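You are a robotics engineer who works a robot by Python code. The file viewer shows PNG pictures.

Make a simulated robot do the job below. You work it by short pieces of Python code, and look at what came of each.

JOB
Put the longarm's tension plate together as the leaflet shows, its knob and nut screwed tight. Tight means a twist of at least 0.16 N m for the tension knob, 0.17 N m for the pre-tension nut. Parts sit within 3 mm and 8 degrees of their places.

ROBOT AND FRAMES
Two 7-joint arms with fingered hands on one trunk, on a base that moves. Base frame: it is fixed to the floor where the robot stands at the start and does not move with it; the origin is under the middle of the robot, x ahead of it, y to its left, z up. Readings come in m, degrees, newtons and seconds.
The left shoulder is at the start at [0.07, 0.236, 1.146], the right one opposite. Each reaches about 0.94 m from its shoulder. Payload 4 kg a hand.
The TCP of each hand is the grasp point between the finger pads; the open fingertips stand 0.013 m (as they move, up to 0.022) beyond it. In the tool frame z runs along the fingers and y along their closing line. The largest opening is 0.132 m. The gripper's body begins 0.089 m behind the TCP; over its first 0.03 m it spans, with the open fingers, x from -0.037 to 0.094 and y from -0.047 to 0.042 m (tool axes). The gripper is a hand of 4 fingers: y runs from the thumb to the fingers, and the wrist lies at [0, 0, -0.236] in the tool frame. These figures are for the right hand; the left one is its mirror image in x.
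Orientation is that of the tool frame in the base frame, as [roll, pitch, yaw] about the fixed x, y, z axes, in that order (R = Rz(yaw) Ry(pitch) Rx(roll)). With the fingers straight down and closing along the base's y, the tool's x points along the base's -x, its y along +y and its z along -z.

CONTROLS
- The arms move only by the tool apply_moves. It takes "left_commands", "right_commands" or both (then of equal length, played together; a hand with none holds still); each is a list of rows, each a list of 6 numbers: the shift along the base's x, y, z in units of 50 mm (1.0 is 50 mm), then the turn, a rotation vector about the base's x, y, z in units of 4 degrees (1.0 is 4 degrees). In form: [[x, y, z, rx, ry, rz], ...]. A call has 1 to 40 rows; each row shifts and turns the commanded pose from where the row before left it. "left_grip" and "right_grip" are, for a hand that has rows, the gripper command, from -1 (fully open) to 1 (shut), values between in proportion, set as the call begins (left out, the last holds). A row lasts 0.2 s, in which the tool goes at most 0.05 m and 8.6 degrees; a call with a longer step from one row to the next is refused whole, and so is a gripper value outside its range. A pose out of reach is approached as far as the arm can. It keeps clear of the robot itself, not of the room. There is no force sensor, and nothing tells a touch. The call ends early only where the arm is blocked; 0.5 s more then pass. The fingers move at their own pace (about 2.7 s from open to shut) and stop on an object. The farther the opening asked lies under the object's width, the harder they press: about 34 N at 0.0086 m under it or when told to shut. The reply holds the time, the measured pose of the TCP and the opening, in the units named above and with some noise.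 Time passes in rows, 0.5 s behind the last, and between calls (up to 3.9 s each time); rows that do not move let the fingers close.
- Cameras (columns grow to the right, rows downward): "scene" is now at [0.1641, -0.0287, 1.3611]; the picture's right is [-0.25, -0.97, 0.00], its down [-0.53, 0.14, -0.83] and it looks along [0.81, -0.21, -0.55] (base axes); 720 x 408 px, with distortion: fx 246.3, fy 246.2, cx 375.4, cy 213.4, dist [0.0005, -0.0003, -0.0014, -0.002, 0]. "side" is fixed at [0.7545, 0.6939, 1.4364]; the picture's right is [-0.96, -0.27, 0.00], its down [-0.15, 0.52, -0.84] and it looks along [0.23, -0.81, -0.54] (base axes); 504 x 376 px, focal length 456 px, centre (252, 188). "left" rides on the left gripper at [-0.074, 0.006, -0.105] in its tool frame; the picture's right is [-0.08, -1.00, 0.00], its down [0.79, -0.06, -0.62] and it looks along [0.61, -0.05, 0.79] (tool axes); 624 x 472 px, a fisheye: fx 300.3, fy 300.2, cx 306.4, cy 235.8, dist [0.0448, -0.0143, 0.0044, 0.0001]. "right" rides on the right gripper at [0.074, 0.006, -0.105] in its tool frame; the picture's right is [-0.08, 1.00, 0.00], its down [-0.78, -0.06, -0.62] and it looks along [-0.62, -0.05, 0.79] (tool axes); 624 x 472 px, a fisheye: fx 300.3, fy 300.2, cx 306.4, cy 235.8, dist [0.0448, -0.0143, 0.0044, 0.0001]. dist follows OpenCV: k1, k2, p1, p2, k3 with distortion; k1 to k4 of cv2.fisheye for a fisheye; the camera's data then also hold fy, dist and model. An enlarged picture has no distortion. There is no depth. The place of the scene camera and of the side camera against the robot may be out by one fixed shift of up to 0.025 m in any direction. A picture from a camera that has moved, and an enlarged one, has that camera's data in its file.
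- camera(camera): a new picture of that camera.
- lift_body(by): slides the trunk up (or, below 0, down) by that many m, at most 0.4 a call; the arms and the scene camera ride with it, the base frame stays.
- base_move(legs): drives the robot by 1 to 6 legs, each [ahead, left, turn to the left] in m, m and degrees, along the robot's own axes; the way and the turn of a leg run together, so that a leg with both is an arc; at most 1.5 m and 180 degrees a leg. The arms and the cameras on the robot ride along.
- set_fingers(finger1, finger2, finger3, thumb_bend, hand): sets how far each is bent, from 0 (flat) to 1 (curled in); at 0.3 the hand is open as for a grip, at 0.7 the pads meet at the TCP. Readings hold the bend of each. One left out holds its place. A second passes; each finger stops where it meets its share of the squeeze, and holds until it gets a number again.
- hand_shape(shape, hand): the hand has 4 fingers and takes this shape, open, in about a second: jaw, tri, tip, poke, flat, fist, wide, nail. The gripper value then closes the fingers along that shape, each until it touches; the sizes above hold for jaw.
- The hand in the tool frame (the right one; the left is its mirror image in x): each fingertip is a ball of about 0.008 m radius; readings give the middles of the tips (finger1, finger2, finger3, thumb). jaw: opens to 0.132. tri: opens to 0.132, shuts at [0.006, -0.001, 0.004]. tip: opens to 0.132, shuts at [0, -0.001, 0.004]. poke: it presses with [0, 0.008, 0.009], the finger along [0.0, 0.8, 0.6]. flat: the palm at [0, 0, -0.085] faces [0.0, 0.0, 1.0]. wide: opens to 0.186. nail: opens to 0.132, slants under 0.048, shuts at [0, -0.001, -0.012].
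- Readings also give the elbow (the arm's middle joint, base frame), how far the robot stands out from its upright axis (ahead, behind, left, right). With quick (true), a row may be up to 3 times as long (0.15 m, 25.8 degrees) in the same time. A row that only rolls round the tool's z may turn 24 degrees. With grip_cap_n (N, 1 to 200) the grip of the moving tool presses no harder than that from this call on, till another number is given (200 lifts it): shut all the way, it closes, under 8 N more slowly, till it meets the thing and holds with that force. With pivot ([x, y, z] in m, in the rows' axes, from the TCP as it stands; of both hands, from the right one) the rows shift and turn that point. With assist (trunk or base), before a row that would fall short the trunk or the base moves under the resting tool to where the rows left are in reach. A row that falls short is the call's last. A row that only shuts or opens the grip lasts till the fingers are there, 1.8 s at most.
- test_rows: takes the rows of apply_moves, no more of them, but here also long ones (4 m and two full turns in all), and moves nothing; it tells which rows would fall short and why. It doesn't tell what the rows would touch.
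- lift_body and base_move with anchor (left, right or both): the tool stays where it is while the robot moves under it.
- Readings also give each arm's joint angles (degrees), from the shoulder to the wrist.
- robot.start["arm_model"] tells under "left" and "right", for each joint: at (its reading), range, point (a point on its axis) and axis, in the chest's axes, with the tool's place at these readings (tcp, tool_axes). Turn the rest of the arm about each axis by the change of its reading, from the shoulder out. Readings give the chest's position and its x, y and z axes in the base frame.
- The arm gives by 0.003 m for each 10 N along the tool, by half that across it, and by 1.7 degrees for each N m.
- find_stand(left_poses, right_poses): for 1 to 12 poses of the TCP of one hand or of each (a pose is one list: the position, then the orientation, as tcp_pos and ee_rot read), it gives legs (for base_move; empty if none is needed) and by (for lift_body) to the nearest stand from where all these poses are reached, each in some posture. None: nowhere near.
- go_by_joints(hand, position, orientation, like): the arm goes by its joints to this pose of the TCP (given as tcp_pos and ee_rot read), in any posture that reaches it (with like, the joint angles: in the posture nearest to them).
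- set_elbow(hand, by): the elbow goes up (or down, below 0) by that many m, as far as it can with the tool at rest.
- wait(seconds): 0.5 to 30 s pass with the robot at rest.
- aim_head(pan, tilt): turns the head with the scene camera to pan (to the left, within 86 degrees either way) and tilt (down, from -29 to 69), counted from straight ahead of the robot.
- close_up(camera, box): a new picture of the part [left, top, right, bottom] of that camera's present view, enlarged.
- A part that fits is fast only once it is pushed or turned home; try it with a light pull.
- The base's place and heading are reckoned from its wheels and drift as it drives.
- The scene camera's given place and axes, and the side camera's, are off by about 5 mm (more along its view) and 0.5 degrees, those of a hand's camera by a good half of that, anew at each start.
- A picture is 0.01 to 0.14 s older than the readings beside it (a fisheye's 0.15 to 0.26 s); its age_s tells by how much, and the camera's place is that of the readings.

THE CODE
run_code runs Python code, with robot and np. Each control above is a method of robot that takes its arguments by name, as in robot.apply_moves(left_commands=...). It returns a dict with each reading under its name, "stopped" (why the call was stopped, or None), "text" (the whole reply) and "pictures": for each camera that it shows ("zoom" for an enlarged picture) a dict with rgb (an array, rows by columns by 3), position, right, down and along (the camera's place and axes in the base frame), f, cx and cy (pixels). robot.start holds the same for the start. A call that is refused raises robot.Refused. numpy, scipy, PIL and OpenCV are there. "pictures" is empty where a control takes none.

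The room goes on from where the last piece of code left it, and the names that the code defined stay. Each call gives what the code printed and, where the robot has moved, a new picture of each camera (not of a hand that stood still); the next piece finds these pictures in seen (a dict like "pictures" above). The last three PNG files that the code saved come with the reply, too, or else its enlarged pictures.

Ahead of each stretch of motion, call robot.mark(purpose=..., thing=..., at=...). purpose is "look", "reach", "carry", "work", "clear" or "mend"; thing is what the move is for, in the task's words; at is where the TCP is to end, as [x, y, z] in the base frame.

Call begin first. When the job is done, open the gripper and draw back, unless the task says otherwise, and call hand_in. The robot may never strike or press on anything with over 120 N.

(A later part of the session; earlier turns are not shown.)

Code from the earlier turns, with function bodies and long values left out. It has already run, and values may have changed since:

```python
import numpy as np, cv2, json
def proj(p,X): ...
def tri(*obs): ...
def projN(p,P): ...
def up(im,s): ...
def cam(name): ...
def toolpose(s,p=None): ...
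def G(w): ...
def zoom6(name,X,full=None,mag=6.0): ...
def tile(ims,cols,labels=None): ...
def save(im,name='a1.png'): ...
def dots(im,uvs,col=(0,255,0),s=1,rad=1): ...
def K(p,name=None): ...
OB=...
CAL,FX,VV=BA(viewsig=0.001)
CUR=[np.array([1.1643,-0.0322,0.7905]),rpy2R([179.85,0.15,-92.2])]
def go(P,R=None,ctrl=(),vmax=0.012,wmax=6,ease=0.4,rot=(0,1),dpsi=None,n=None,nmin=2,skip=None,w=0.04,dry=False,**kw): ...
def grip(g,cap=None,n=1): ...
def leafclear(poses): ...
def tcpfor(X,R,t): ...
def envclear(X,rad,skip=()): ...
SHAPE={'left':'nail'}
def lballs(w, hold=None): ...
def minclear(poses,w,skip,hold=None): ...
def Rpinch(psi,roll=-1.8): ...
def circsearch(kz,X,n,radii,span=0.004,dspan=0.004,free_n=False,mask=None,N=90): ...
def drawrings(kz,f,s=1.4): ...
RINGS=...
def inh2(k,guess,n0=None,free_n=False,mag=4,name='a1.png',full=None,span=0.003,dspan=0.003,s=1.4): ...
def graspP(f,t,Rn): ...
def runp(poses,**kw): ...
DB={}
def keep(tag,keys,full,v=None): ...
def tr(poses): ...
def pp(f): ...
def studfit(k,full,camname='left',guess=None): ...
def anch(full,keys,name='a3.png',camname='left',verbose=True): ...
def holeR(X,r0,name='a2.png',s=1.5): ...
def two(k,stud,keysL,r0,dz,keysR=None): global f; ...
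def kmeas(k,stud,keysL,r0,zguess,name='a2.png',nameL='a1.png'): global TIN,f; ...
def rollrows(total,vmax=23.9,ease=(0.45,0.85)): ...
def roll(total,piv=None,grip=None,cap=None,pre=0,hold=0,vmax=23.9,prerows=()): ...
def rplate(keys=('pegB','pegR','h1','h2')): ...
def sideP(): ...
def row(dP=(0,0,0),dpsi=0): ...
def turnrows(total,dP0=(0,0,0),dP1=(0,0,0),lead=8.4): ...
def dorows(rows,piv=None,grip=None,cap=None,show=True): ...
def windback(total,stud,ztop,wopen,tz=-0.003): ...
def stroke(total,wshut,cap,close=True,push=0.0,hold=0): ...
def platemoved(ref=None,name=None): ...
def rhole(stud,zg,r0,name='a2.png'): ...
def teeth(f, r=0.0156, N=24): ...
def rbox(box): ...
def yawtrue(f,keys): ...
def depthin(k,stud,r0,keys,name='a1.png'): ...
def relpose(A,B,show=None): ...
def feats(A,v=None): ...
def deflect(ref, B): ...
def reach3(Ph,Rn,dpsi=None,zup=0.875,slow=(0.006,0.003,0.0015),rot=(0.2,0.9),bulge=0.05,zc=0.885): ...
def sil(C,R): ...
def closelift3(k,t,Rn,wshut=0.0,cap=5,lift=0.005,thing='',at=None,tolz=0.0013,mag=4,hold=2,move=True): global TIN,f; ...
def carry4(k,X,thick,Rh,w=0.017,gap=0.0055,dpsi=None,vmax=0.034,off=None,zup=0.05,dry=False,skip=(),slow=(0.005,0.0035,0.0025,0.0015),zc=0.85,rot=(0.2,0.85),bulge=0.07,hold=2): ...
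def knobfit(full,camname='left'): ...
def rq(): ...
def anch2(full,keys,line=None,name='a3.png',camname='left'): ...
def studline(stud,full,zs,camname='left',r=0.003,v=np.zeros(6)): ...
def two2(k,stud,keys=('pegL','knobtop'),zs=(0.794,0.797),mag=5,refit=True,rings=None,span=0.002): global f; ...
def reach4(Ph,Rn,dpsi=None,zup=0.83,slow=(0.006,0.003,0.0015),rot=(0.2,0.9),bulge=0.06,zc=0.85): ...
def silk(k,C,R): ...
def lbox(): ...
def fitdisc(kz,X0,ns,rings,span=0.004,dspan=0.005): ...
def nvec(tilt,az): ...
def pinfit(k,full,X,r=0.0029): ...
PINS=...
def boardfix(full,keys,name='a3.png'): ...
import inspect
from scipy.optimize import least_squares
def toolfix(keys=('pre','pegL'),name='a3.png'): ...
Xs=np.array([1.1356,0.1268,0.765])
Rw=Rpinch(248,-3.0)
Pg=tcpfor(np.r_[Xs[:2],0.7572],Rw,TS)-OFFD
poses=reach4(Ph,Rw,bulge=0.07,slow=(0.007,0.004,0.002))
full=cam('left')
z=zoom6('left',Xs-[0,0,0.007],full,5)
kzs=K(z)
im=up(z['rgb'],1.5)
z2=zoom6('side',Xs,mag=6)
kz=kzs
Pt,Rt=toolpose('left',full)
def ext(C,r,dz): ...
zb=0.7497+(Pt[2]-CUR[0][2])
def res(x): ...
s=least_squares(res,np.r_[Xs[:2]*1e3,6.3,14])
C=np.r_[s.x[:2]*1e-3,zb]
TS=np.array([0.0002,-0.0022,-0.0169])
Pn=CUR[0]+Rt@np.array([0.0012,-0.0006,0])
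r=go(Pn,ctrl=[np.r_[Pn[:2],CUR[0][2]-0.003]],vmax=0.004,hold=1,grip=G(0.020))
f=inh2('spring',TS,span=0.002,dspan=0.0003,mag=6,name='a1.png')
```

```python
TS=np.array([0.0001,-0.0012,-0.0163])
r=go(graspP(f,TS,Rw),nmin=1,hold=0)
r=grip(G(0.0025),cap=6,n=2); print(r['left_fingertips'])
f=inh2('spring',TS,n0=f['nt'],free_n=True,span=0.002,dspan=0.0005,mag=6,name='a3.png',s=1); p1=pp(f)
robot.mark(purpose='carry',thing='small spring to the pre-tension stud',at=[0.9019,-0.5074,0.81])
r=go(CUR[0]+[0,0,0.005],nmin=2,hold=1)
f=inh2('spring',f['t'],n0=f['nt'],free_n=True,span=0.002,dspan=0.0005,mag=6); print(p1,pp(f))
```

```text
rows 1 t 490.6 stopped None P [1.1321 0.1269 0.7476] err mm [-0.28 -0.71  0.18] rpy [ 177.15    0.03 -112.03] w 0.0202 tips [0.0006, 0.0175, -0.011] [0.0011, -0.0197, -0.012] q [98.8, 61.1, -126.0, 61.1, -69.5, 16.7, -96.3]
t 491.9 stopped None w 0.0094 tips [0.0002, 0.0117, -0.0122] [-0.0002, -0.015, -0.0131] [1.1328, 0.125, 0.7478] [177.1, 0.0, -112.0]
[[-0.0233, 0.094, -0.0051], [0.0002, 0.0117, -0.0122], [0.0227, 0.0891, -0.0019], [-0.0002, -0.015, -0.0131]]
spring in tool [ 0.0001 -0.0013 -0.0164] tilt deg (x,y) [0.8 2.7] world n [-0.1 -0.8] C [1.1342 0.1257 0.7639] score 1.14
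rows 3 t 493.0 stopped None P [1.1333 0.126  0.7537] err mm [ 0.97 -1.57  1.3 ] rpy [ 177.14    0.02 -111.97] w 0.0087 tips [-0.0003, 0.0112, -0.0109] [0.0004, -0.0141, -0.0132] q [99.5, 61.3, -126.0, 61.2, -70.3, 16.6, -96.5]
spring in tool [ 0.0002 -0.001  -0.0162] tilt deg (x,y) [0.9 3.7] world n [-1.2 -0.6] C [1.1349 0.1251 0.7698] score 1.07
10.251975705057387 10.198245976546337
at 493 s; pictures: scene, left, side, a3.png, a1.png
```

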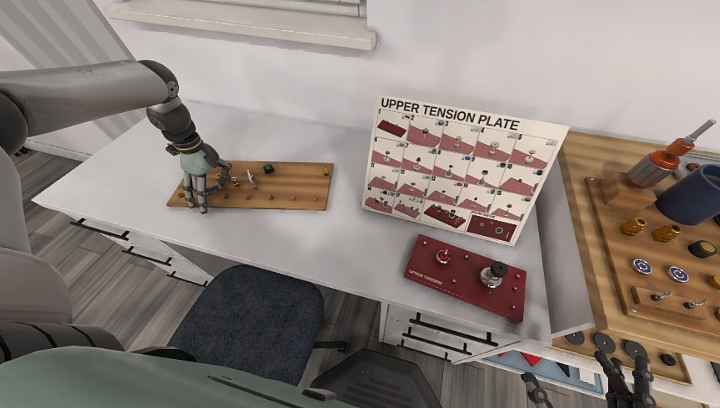

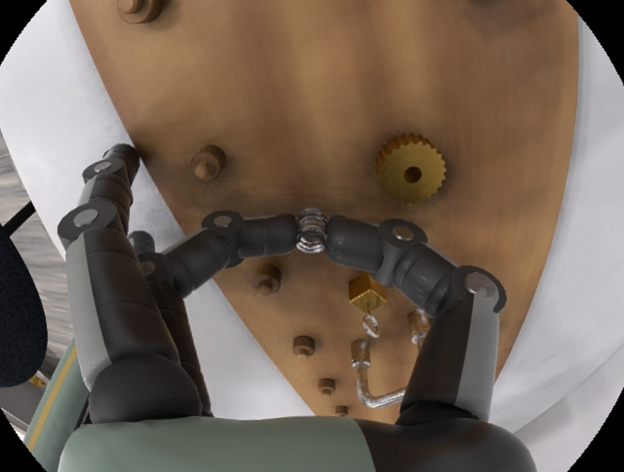

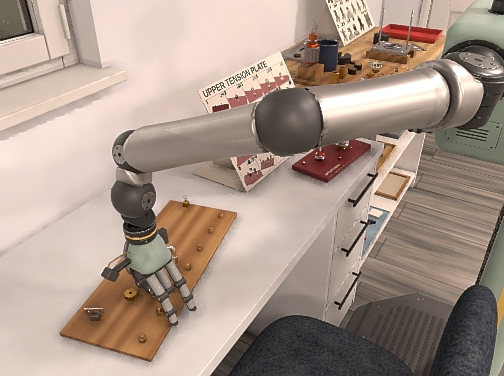

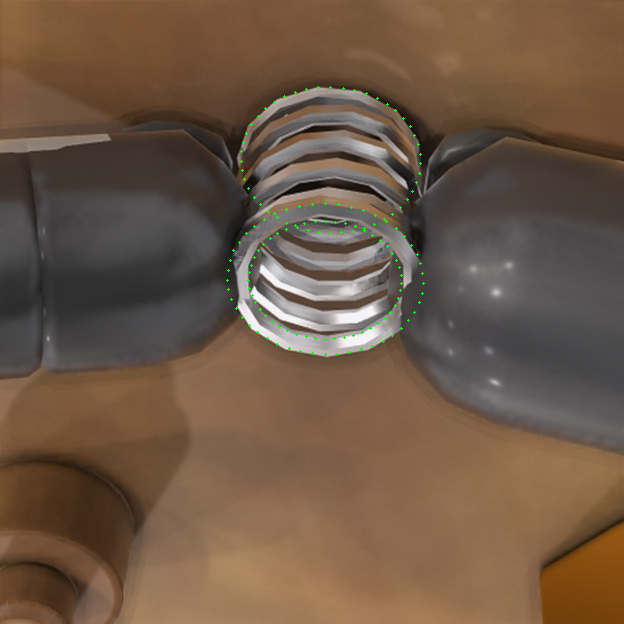

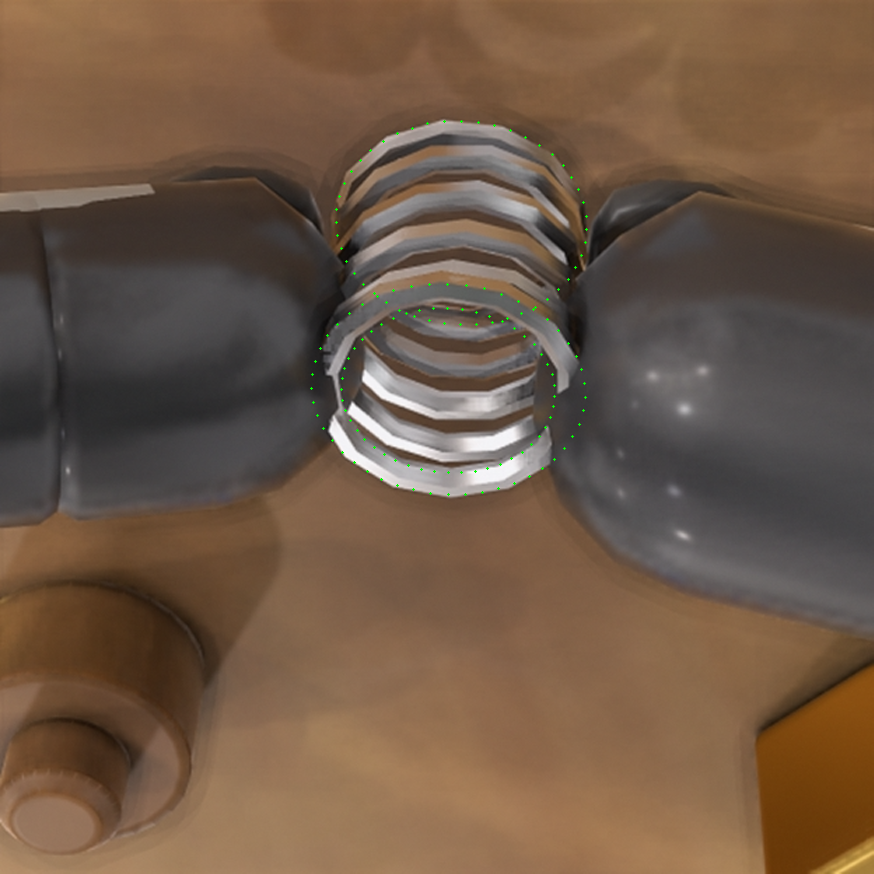

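```python
TIN=f['t'].copy()
Rh=Rpinch(240,-3.4)
OFFQ=np.array([0.0011,-0.0015,0.0001])
r=carry4('spring',FX['pre'],0.0145,Rh,w=0.011,gap=0.0045,off=OFFQ,skip=('pre',),bulge=0.09,vmax=0.035,slow=(0.005,0.0035,0.0025,0.0015),hold=3)
f=inh2('spring',TIN,n0=f['nt'],free_n=True,span=0.0015,dspan=0.0005,mag=5)
a,b=two2('spring','pre',zs=None,refit=False)
```

```text
30 (0.0166, 'pig1') leaflet 0.082 every row is in reach
rows 32 t 500.3 stopped None P [ 0.8996 -0.5059  0.8119] err mm [ 0.41 -2.15  0.92] rpy [ 176.88   -0.27 -119.78] w 0.0086 tips [-0.0003, 0.0112, -0.0109] [0.0004, -0.0141, -0.0132] q [104.6, -1.0, -111.6, 95.9, -67.0, 15.3, -8.8]
spring in tool [ 0.0003 -0.0011 -0.0161] tilt deg (x,y) [0.9 4.2] world n [-1.2 -0. ] C [ 0.9013 -0.5071  0.8279] score 1.18
anchor [-0.23 -0.37 -0.84] [0.   0.01 0.02] res [0.2 0.2]
left [-0.84 -0.08 18.91] both [-0.57  0.94 19.91] [0.0003, 0.0003] p 10.23 OFF [ 0.29 -1.91  0.59]
at 500 s; pictures: scene, right, left, side, a1.png, a3.png, a2.png
```

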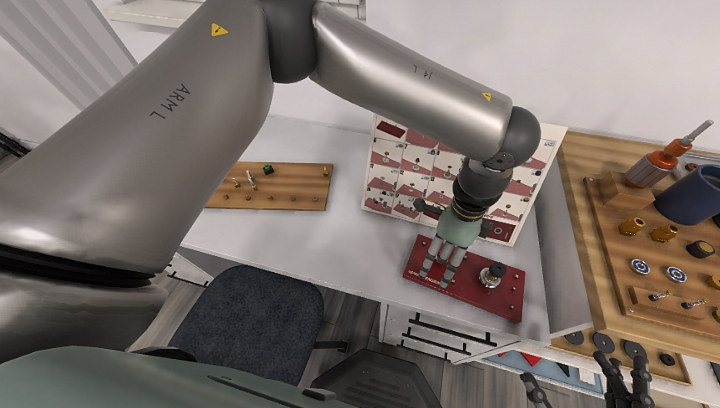

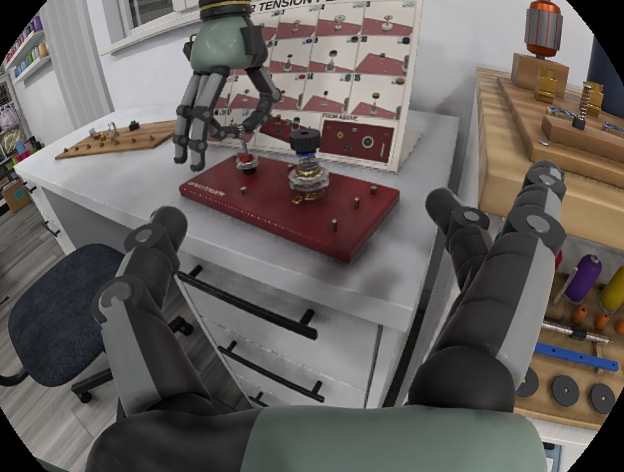

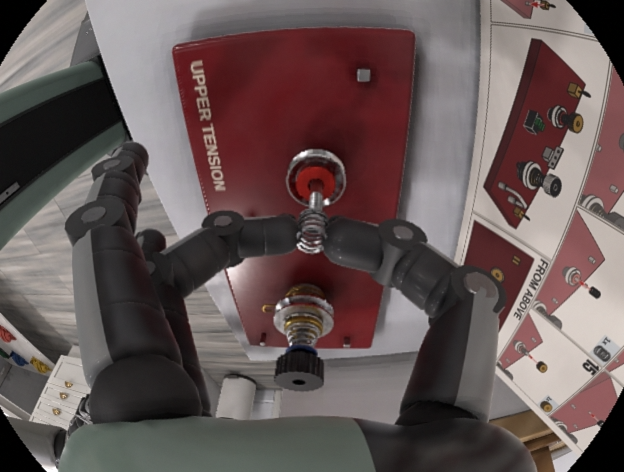

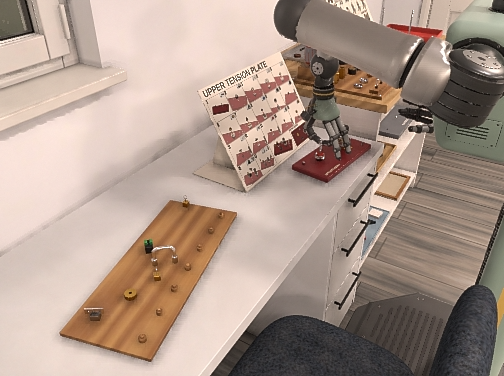

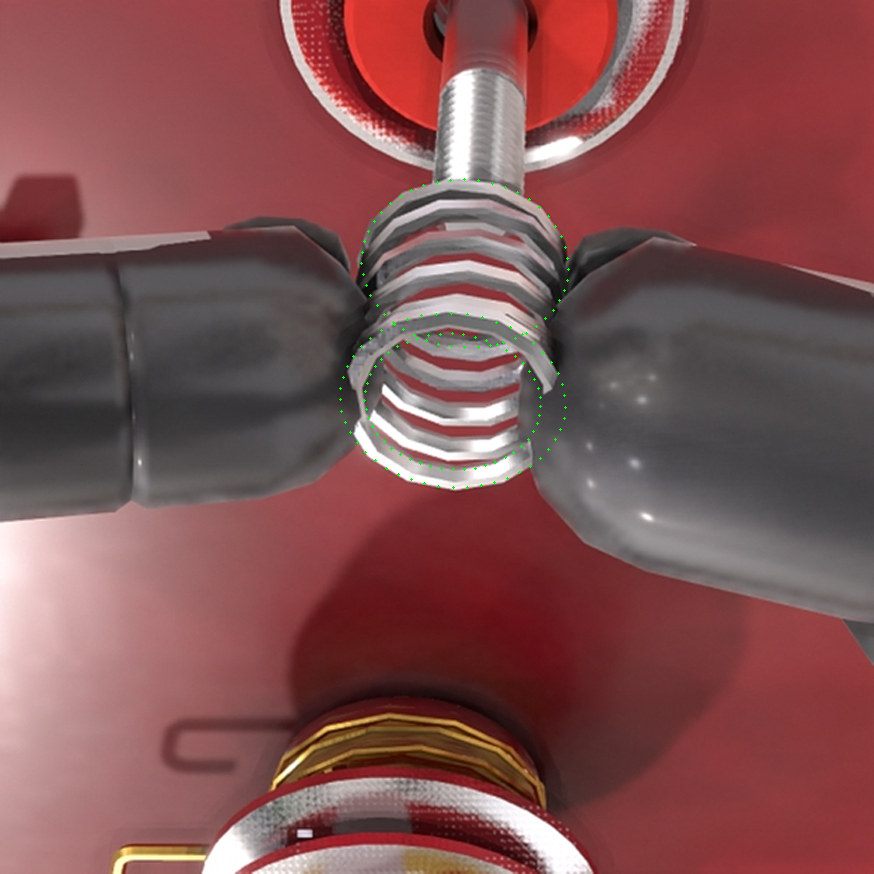

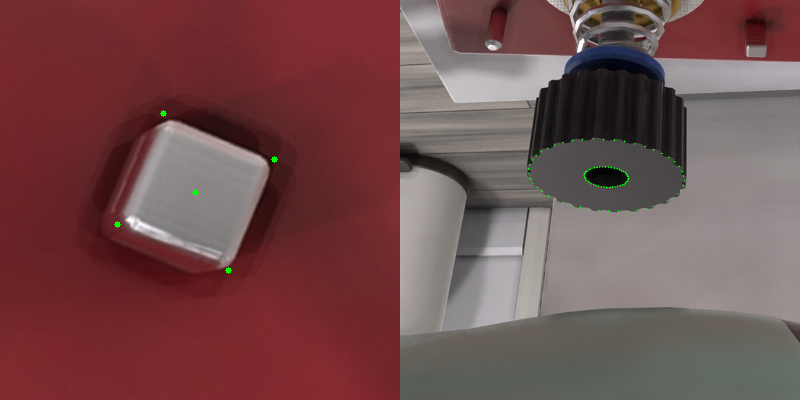

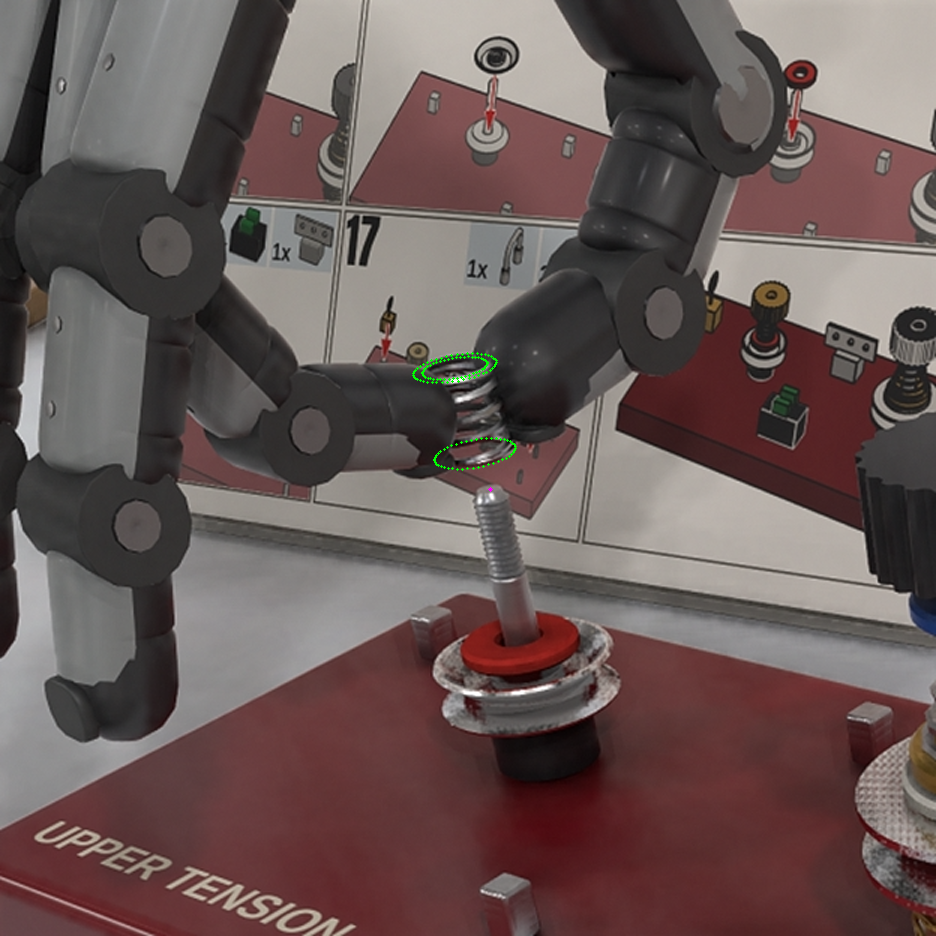

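```python
P=CUR[0]+[0.0003,-0.0009,0]
poses=[(CUR[0].copy(),CUR[1])]+[(P-[0,0,d],CUR[1]) for d in (0.002,0.004,0.006,0.009,0.014,0.020,0.0245,0.0268)]
c=minclear(poses,0.011,('pre',)); print(c); assert c[0]>0.001
robot.mark(purpose='carry',thing='small spring down the pre-tension stud',at=[float(x) for x in poses[-1][0]])
r=runp(poses,hold=1)
f=inh2('spring',TIN,n0=f['nt'],free_n=True,span=0.0015,dspan=0.0005,mag=5); print(pp(f)); save(up(rq()['rgb'],1.5),'a2.png')
```

```text
(0.019, 'plate')
rows 9 t 502.2 stopped None P [ 0.9011 -0.5052  0.785 ] err mm [ 1.59 -0.6   0.79] rpy [ 176.83   -0.33 -119.78] w 0.0085 tips [-0.0003, 0.0112, -0.0109] [0.0004, -0.0141, -0.0132] q [101.8, -1.9, -113.5, 94.2, -65.5, 13.1, -9.6]
spring in tool [ 0.0004 -0.0009 -0.017 ] tilt deg (x,y) [0.2 4.5] world n [-1.1  0.8] C [ 0.9026 -0.5065  0.8019] score 1.1
10.873544517278692
at 502 s; pictures: scene, left, side, a1.png, a2.png
```

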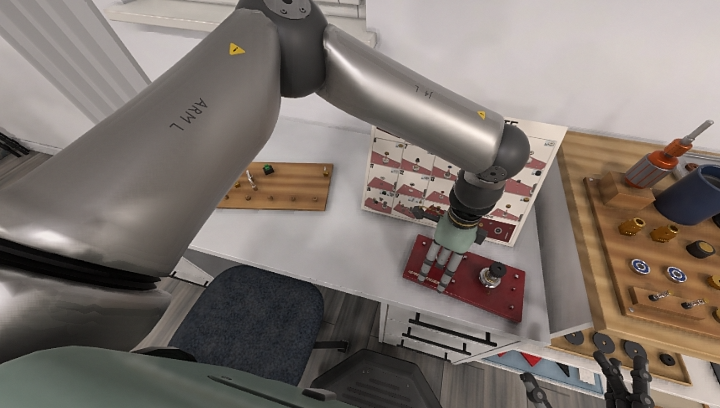

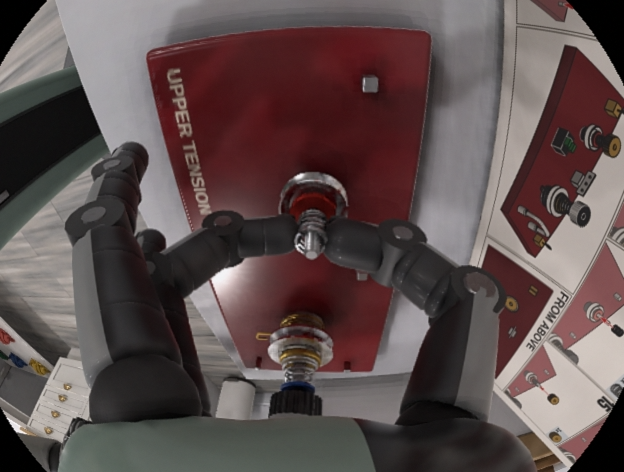

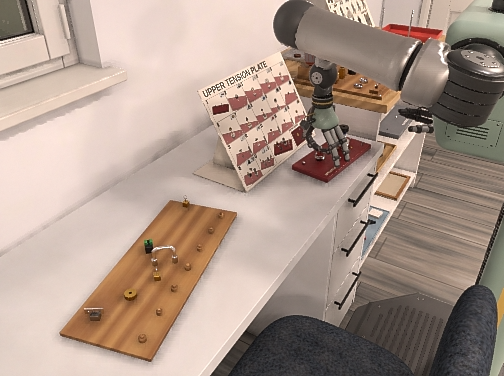

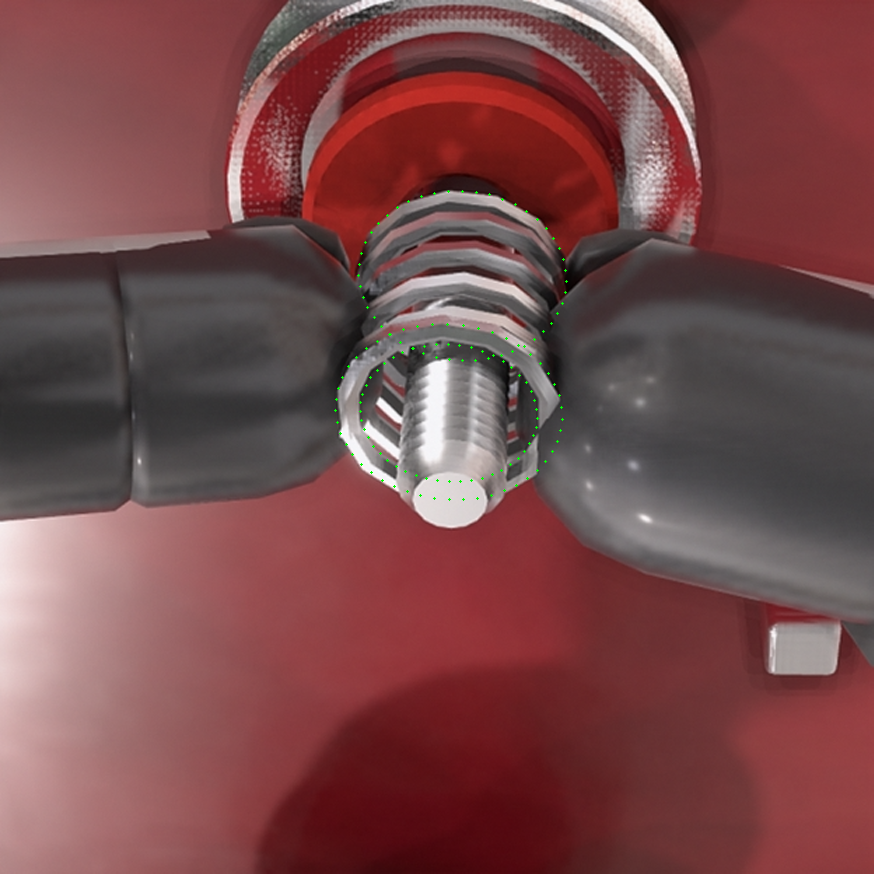

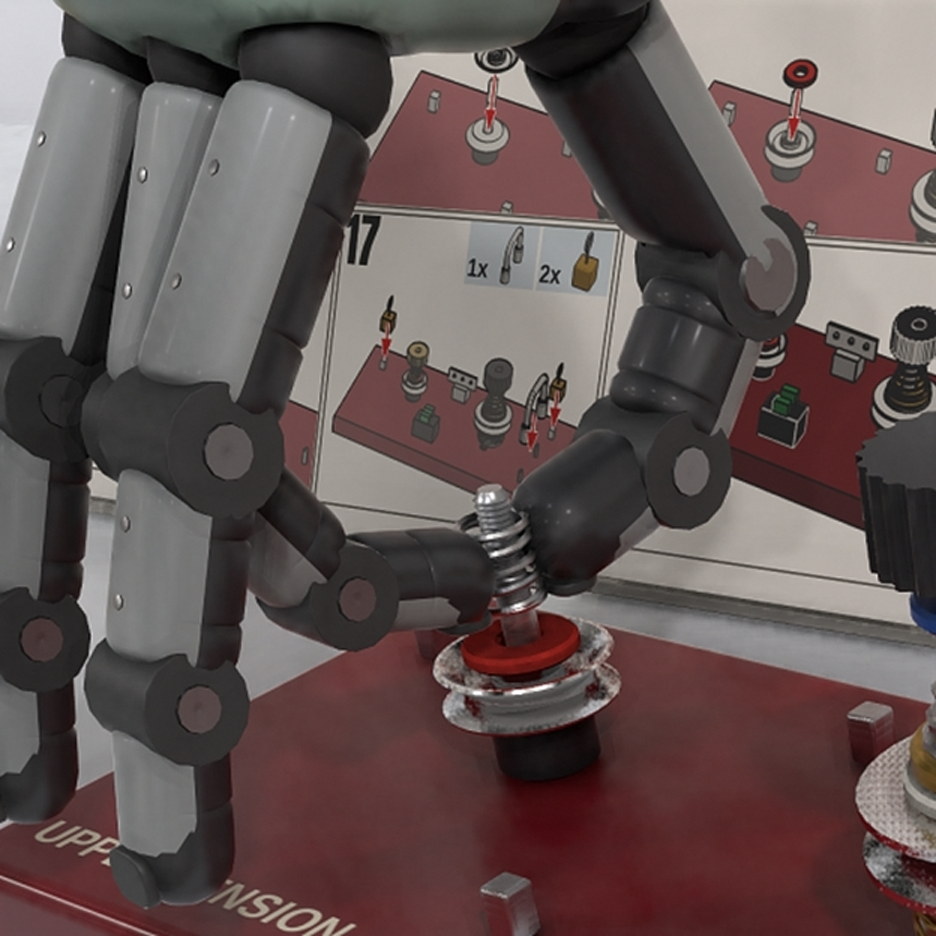

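```python
kz=rq()
def axisview(kz,rings,box=(1050,1150,1750,2150),s=4,name='a1.png',stud='pre',gain=1.4):
    im=up(np.clip(kz['rgb']*gain,0,255).astype(np.uint8),s)
    for rr,z,col in rings:
        dots(im,[proj(kz,np.r_[FX[stud][:2]+rr*np.array([np.cos(t),np.sin(t)]),z]) for t in np.linspace(0,2*np.pi,40)],s=s,col=col,rad=1)
    save(im[box[1]:box[3],box[0]:box[2]],name)
axisview(kz,[(0.002,0.8081,(255,0,255)),(0.0094,0.783,(0,255,0)),(0.0153,0.7805,(0,255,255)),(0.0153,0.7735,(255,255,0)),(0.0092,0.7615,(255,0,255)),(0.0064,0.788,(0,0,255))])
fh=circsearch(kz,np.r_[FX['pre'][:2],0.783],np.array([0,0,1.]),RINGS['red'][:1],span=0.002,dspan=0.0003); print(fh['C'],fh['score'])
```

```text
[ 0.9015 -0.5068  0.7836] 0.5496616352203996
at 502 s; pictures: a1.png
```

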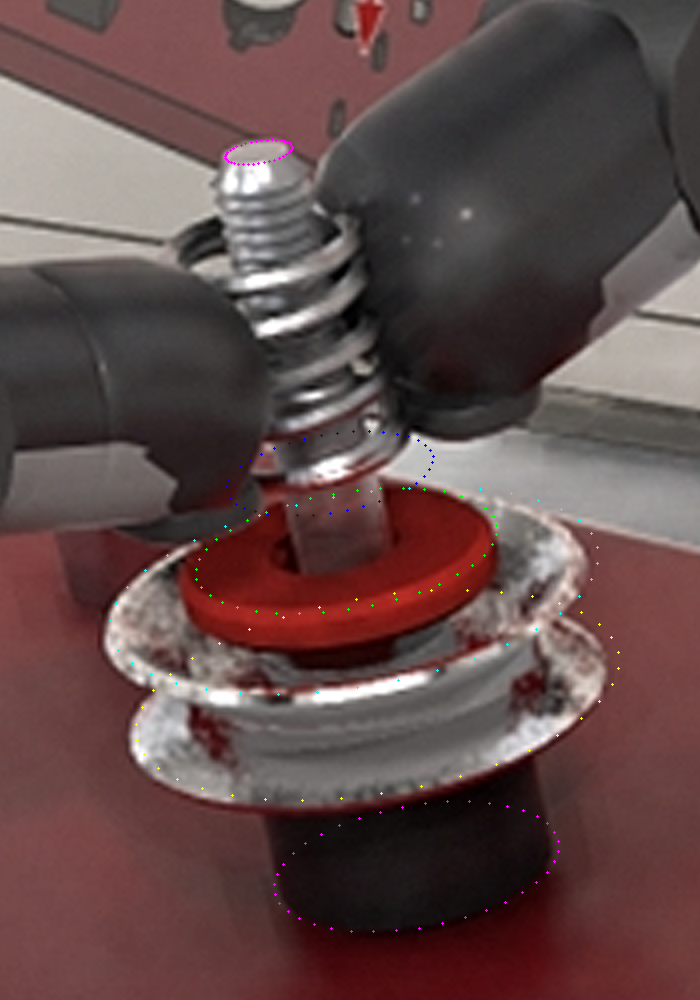

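```python
print(type(DB), [(d.get('tag'),d.get('key'),d.get('cam')) for d in DB][-30:] if isinstance(DB,list) else list(DB.keys()))
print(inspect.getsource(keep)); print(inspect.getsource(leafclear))
for shp,zt in (('nail',0.794),('tip',0.811)):
    SHAPE['left']=shp; out=[]
    for psi in list(range(75,130,10))+list(range(285,320,5))+[355,360,365,370]:
        R=Rpinch(psi,-2); P=np.r_[FX['pre'][:2],zt]; B=lballs(0.034)
        out.append((psi,envclear(P+B[:,:3]@R.T,B[:,3],('pre',)),leafclear([(P,R)])))
    print(shp,out)
SHAPE['left']='nail'
z2=zoom6('side',np.array([1.176,0.143,0.757]),mag=6); save(up(z2['rgb'][100:280,160:340],5),'a1.png')
```

```text
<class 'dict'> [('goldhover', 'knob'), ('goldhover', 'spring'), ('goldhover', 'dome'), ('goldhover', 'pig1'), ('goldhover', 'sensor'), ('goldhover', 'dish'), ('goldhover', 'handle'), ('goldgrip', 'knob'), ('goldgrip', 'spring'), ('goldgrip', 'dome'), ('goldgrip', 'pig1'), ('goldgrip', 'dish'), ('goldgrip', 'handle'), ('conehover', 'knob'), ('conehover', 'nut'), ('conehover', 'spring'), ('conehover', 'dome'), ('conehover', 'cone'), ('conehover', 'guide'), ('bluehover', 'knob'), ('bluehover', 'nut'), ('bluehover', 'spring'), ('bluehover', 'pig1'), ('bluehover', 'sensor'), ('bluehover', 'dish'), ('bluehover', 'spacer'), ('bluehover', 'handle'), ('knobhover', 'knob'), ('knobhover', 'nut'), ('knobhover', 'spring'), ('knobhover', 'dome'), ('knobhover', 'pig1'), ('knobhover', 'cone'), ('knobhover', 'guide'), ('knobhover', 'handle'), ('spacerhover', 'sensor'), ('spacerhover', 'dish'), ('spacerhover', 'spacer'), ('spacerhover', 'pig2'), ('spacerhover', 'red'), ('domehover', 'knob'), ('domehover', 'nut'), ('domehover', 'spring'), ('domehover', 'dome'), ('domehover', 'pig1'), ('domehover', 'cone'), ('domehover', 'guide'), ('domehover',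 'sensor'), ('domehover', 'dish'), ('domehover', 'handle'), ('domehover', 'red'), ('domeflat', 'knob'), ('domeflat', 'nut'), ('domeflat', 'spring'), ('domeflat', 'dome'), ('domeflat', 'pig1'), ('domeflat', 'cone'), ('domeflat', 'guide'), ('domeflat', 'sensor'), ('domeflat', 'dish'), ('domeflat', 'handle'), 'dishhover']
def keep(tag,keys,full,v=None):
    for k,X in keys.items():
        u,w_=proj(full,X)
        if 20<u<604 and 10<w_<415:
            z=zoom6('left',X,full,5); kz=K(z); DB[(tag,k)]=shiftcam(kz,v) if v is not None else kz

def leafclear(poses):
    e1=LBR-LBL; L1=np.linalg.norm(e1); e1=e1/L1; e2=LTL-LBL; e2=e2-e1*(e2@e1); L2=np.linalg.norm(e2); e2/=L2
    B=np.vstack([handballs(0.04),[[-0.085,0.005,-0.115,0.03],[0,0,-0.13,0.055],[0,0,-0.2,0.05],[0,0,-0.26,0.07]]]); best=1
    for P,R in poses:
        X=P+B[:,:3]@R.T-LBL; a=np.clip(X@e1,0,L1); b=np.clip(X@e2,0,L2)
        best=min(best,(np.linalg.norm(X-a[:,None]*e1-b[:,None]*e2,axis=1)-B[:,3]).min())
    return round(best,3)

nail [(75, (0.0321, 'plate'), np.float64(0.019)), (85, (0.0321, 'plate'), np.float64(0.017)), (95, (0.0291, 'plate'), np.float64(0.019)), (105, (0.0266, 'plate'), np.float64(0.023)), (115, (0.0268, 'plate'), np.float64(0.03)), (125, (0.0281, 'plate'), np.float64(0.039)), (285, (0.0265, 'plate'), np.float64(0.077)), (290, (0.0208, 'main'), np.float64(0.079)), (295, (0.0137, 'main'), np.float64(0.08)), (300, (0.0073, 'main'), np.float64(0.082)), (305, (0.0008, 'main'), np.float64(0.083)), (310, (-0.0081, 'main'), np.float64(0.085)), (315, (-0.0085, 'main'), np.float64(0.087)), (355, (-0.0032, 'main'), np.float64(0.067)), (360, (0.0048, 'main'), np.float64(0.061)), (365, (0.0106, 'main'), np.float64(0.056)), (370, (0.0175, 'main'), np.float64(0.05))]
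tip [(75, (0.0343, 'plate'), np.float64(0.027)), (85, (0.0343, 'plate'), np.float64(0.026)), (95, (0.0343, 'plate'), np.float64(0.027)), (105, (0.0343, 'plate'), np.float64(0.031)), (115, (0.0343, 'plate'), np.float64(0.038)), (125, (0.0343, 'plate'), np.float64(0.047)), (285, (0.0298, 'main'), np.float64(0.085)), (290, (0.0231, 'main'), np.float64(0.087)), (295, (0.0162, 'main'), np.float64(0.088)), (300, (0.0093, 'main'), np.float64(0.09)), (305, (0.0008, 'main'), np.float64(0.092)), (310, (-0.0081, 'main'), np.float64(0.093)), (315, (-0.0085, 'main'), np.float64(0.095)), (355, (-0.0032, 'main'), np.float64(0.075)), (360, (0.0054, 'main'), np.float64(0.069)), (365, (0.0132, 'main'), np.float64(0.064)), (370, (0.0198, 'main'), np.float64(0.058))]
at 502 s; pictures: a1.png
```

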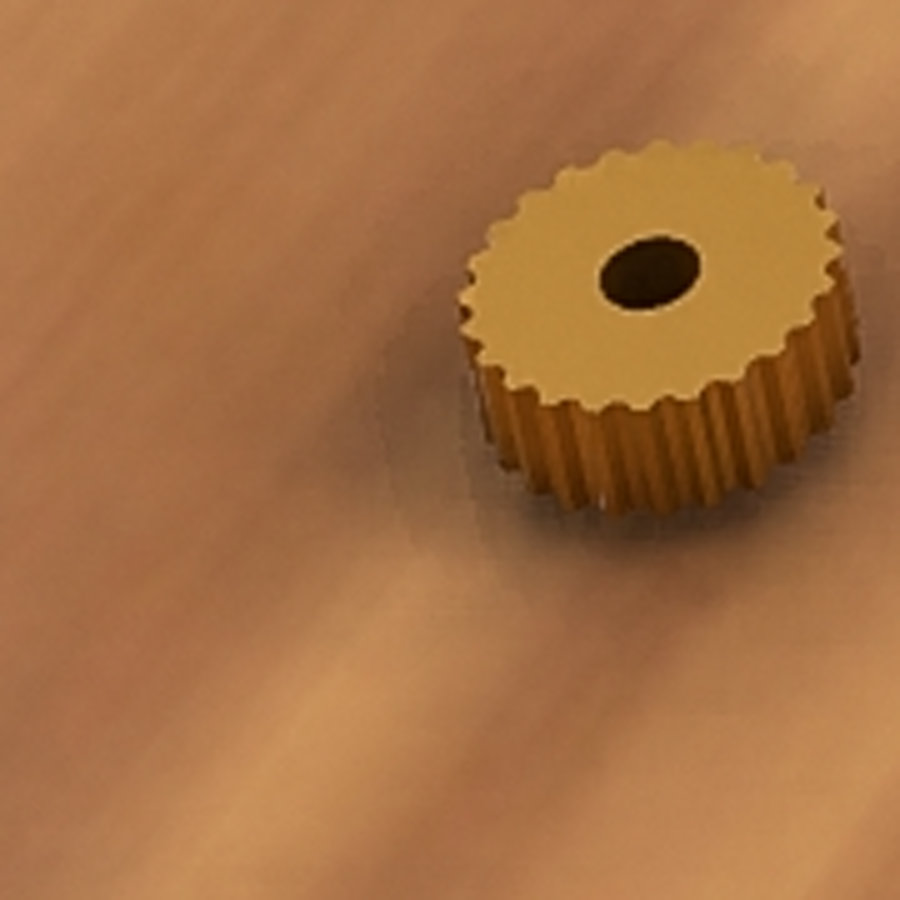

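```python
obs=[];ims=[]
for tag in ('conehover','bluehover','knobhover','domehover','domeflat'):
    kz=DB[(tag,'nut')]
    fh=circsearch(kz,np.array([1.176,0.143,0.763]),np.array([0,0,1.]),[(0.0034,0,1),(0.0122,0,0.5)],span=0.004,dspan=0.003)
    obs.append((kz,proj(kz,fh['C']))); ims.append(drawrings(kz,fh,0.7)); print(tag,fh['C'],round(fh['score'],2),np.round(kz['position'],3))
print(tri(*obs))
save(tile(ims,3),'a1.png')
SHAPE['left']='nail'
Xn=np.array([1.176,0.143,0.7497])
out=[]
for psi in range(145,495,5):
    R=Rpinch(psi,-2.5); P=tcpfor(Xn,R,[0,-0.0015,-0.0022]); B=lballs(0.036)
    c=envclear(P+B[:,:3]@R.T,B[:,3],('nut','desk','board'))
    if c[0]>0.002: out.append(f"{psi}:{c[0]*1e3:.0f}")
print(' '.join(out))
```

```text
conehover [1.1762 0.1422 0.7653] 0.98 [1.192 0.077 0.871]
bluehover [1.1787 0.1406 0.7637] 1.11 [1.066 0.097 0.872]
knobhover [1.177  0.1429 0.7586] 0.38 [1.201 0.023 0.895]
domehover [1.1774 0.1397 0.7642] 1.13 [1.068 0.228 0.87 ]
domeflat [1.175  0.1413 0.7627] 1.03 [1.117 0.237 0.865]
(array([1.1767, 0.1406, 0.7639]), [0.0021, 0.0013, 0.002, 0.0009, 0.0021])
185:3 190:8 195:8 215:3 220:8 250:5 255:10 260:4 300:5 305:2 385:7 390:14 395:21 400:28 405:25 410:21 415:18 420:15 425:13 430:12 435:12 440:12 445:14 450:16 455:19 460:22 465:19 470:13 475:6
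at 502 s; pictures: a1.png
```

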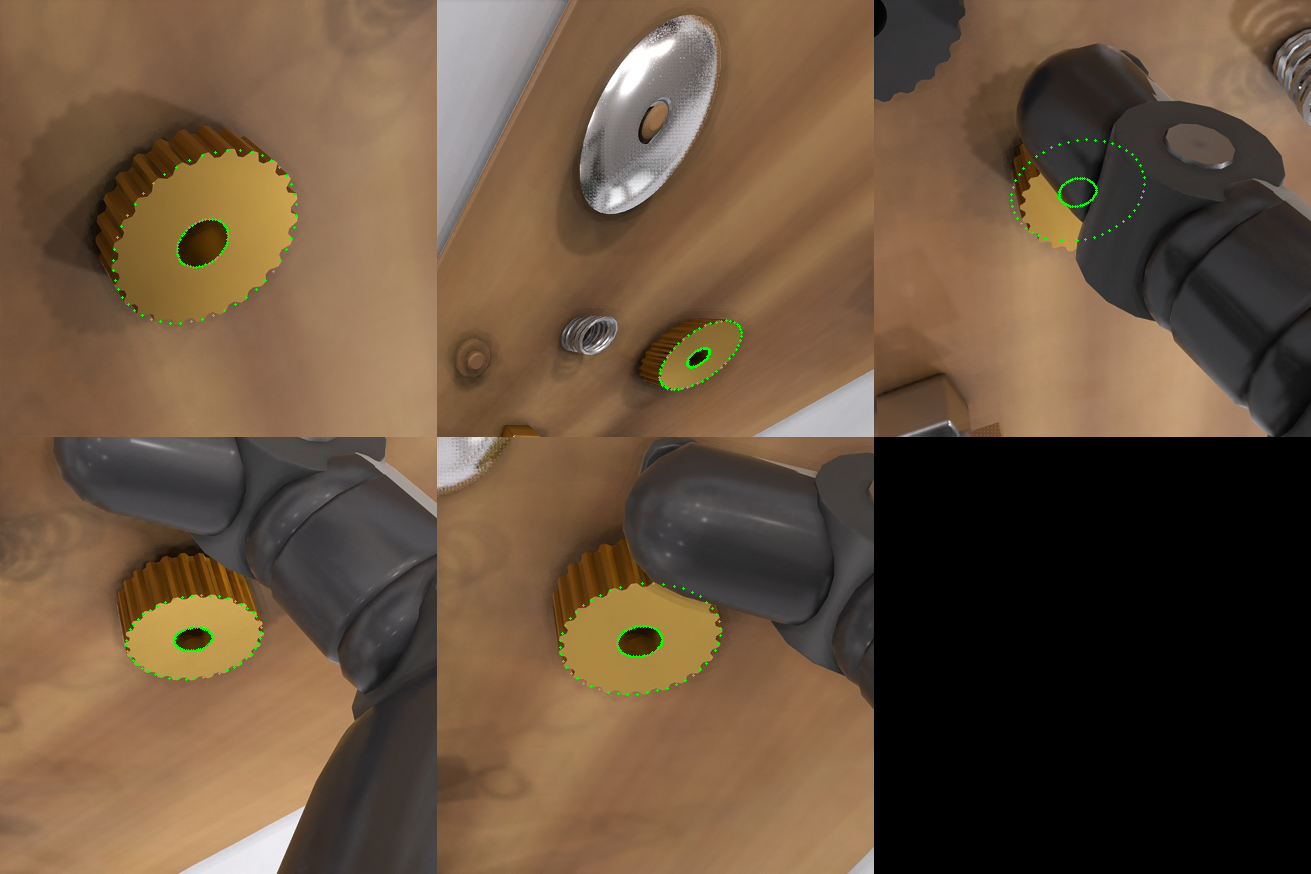

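```python
r=go(CUR[0]-[0,0,0.0045],nmin=2,hold=0)
OB['pre']=[(FX['pre'][0],FX['pre'][1],0.003,0.8081),(FX['pre'][0],FX['pre'][1],0.0158,0.781),(FX['pre'][0],FX['pre'][1],0.0102,0.7835),(FX['pre'][0],FX['pre'][1],0.0066,0.798)]
RINGS['nut']=[(0.0034,0,1),(0.0122,0,0.5)]
Xn=np.array([1.1763,0.1405,0.764])
Rw=Rpinch(255,-1.0); TN=np.array([0.0002,-0.0015,-0.0165])
Pg=tcpfor(Xn,Rw,TN)-np.array([0.0005,-0.0005,0]); print(Pg)
Ph=Pg+[0,0.0,0.009]
poses=reach4(Ph,Rw,bulge=0.07,slow=(0.007,0.004,0.002))
c=minclear(poses[1:],0.037,('nut','plate')); print(len(poses),c,tr(poses))
assert c[0]>0.002
robot.mark(purpose='clear',thing='small spring',at=[float(x) for x in CUR[0]])
r=grip(G(0.037),n=1)
robot.mark(purpose='reach',thing='pre-tension nut',at=[float(x) for x in Pg])
r=runp(poses,hold=2)
f=inh2('nut',TN+[0,0,0.009],span=0.005,dspan=0.001,mag=4,name='a1.png')
print('to grasp',((graspP(f,TN,Rw)-Pg)*1e3).round(1))
save(up(rq()['rgb'],1.5),'a2.png')
```

```text
rows 2 t 502.9 stopped None P [ 0.9001 -0.5047  0.7798] err mm [ 0.58 -0.08  0.16] rpy [ 176.93   -0.15 -119.8 ] w 0.0085 tips [-0.0003, 0.0112, -0.0109] [0.0004, -0.0141, -0.0132] q [101.4, -2.0, -113.8, 94.1, -65.3, 12.7, -9.7]
[1.1741 0.1417 0.7475]
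24 (0.0075, 'desk') every row is in reach
t 504.8 stopped None w 0.0368 tips [0.0, 0.0252, -0.0111] [-0.0001, -0.0282, -0.0122] [0.9006, -0.5058, 0.7792] [176.5, 0.2, -119.8]
rows 25 t 510.7 stopped None P [1.1753 0.1404 0.758 ] err mm [ 1.13 -1.25  1.46] rpy [ 179.32    0.19 -104.9 ] w 0.0371 tips [0.0, 0.0252, -0.0111] [-0.0001, -0.0282, -0.0122] q [95.1, 53.3, -128.1, 44.4, -67.5, 25.6, -95.3]
nut in tool [ 0.0006 -0.0009 -0.0065] tilt deg (x,y) [-0.2  0.7] world n [0. 0.] C [1.1761 0.1396 0.7645] score 0.89
to grasp [-0.8 -0.2 -1. ]
at 511 s; pictures: scene, right, left, side, a1.png, a2.png
```

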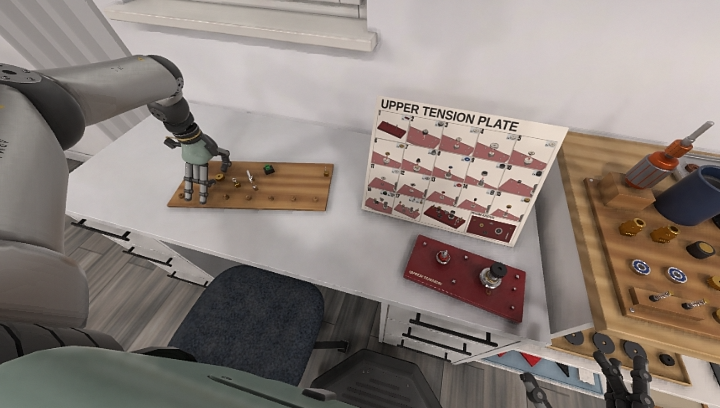

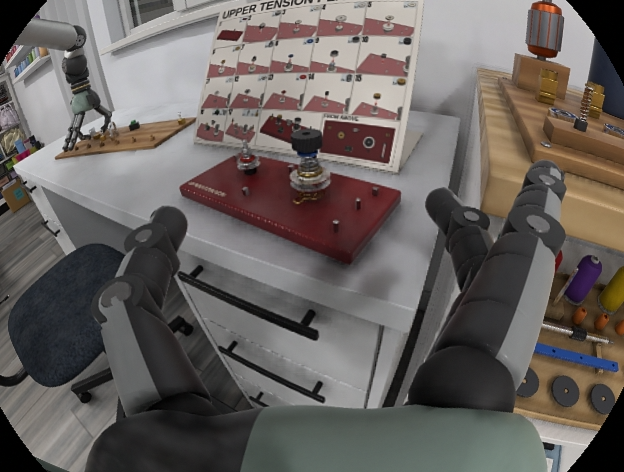

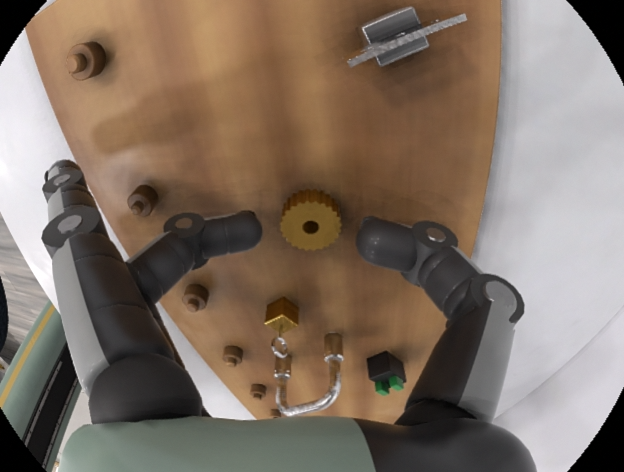

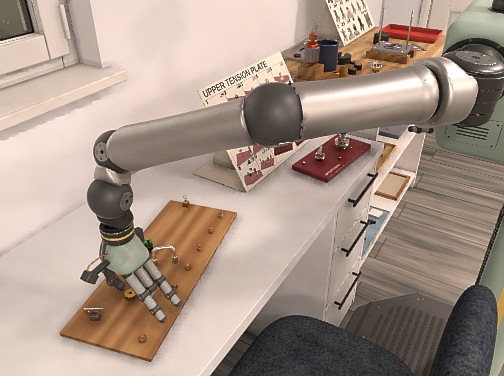

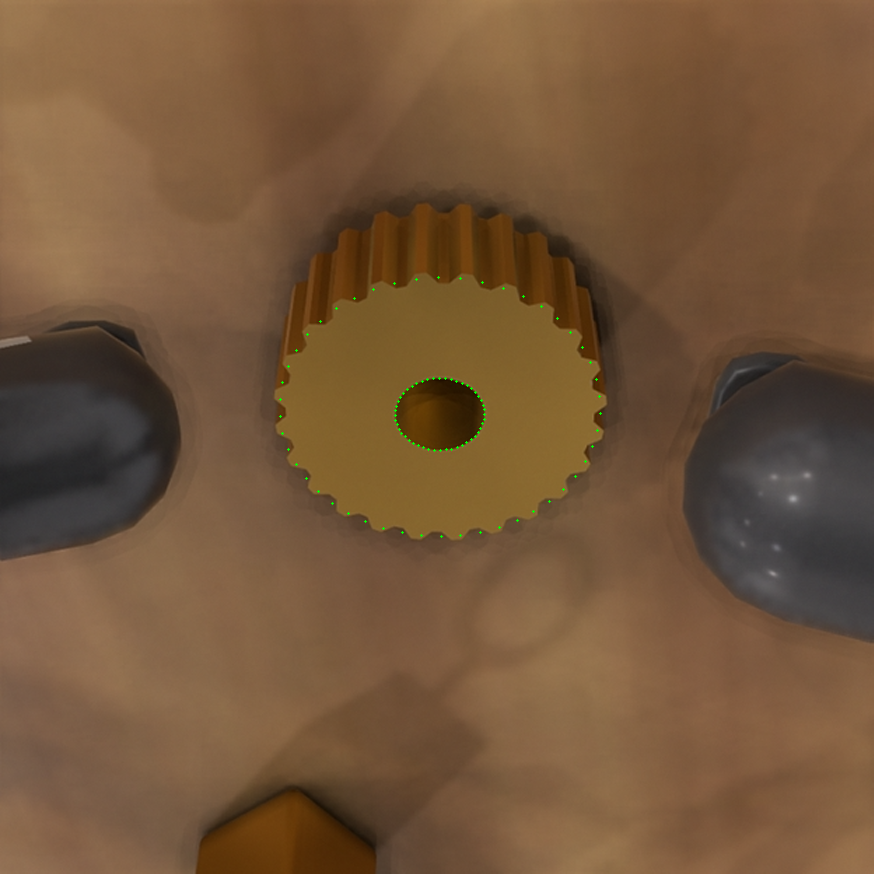

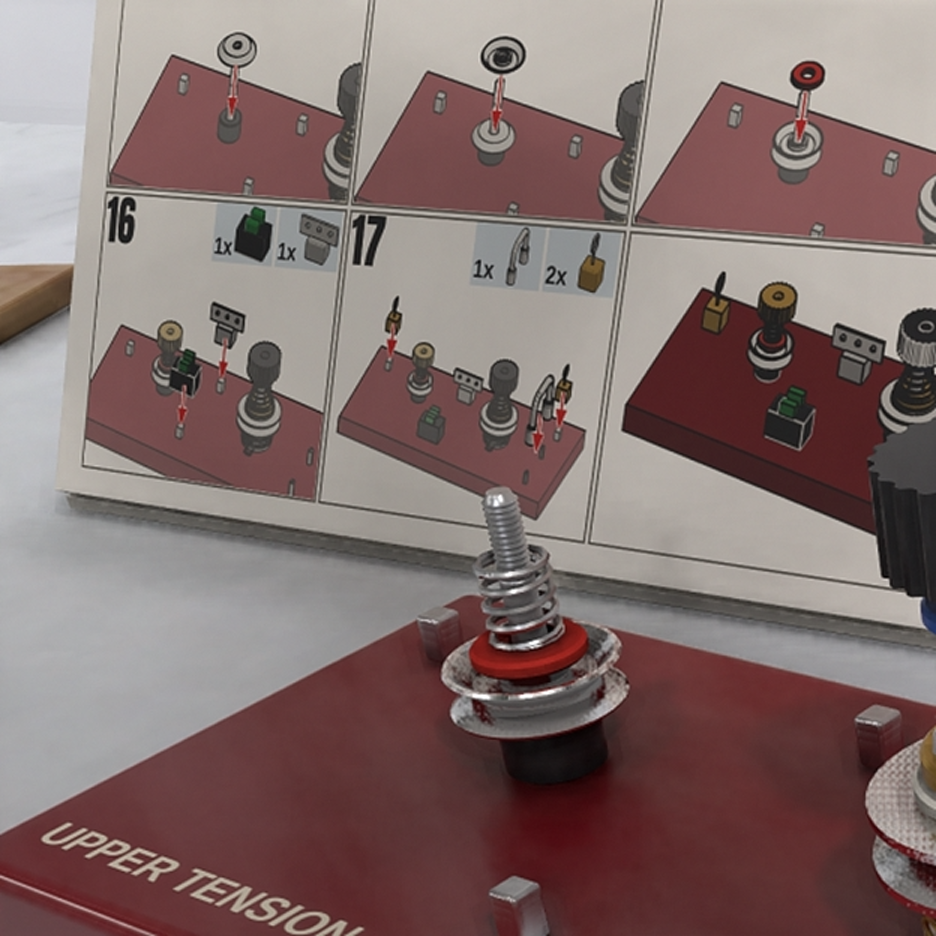

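```python
print(PINS.keys())
full=cam('left')
try:
    v=boardfix(full,[k for k in PINS if k in('felt1','dome','gold','blue')],name=None)
except Exception as e: print(e); v=None
REST={'guide':np.array([1.215,0.209,0.768]),'pig1':np.array([1.1497,0.0789,0.768]),'handle':np.array([1.155,0.0295,0.775]),'sensor':np.array([1.2102,-0.0028,0.765])}
keep('nuthover',REST,full,v)
save(tile([DB[('nuthover',k)]['rgb'] for k in REST if ('nuthover',k) in DB],2),'a2.png')
Pm=graspP(f,TN,Rw); Pn=Pg+0.5*(Pm-Pg)+[0.0003,0.0007,0]; Pn[2]=0.7472
r=go(Pn,ctrl=[np.r_[Pn[:2],CUR[0][2]-0.003]],vmax=0.004,hold=1,grip=G(0.033))
f=inh2('nut',TN,span=0.003,dspan=0.001,mag=5,name='a1.png')
print('to grasp',((graspP(f,TN,Rw)-CUR[0])*1e3).round(1),r['left_fingertips'])
```

```text
dict_keys(['gold', 'felt1', 'blue', 'felt2'])
anchor [-1.7   2.33  1.54] [0.04 0.01 0.39] res [22.   2.4  2.4]
rows 5 t 511.8 stopped None P [1.1748 0.1407 0.7463] err mm [ 0.77 -1.56 -0.87] rpy [ 179.35    0.09 -104.89] w 0.0323 tips [-0.0003, 0.0237, -0.012] [-0.0006, -0.0254, -0.0124] q [91.0, 53.1, -122.4, 41.7, -68.8, 23.2, -97.8]
nut in tool [ 0.0002 -0.0012 -0.0155] tilt deg (x,y) [-0.1  0.6] world n [0. 0.] C [1.1761 0.1401 0.7618] score 0.86
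to grasp [-0.4  0.1 -1. ] [[-0.0222, 0.1022, -0.0101], [-0.0003, 0.0237, -0.012], [0.0229, 0.1033, -0.012], [-0.0006, -0.0254, -0.0124]]
at 512 s; pictures: scene, left, side, a2.png, a1.png
```

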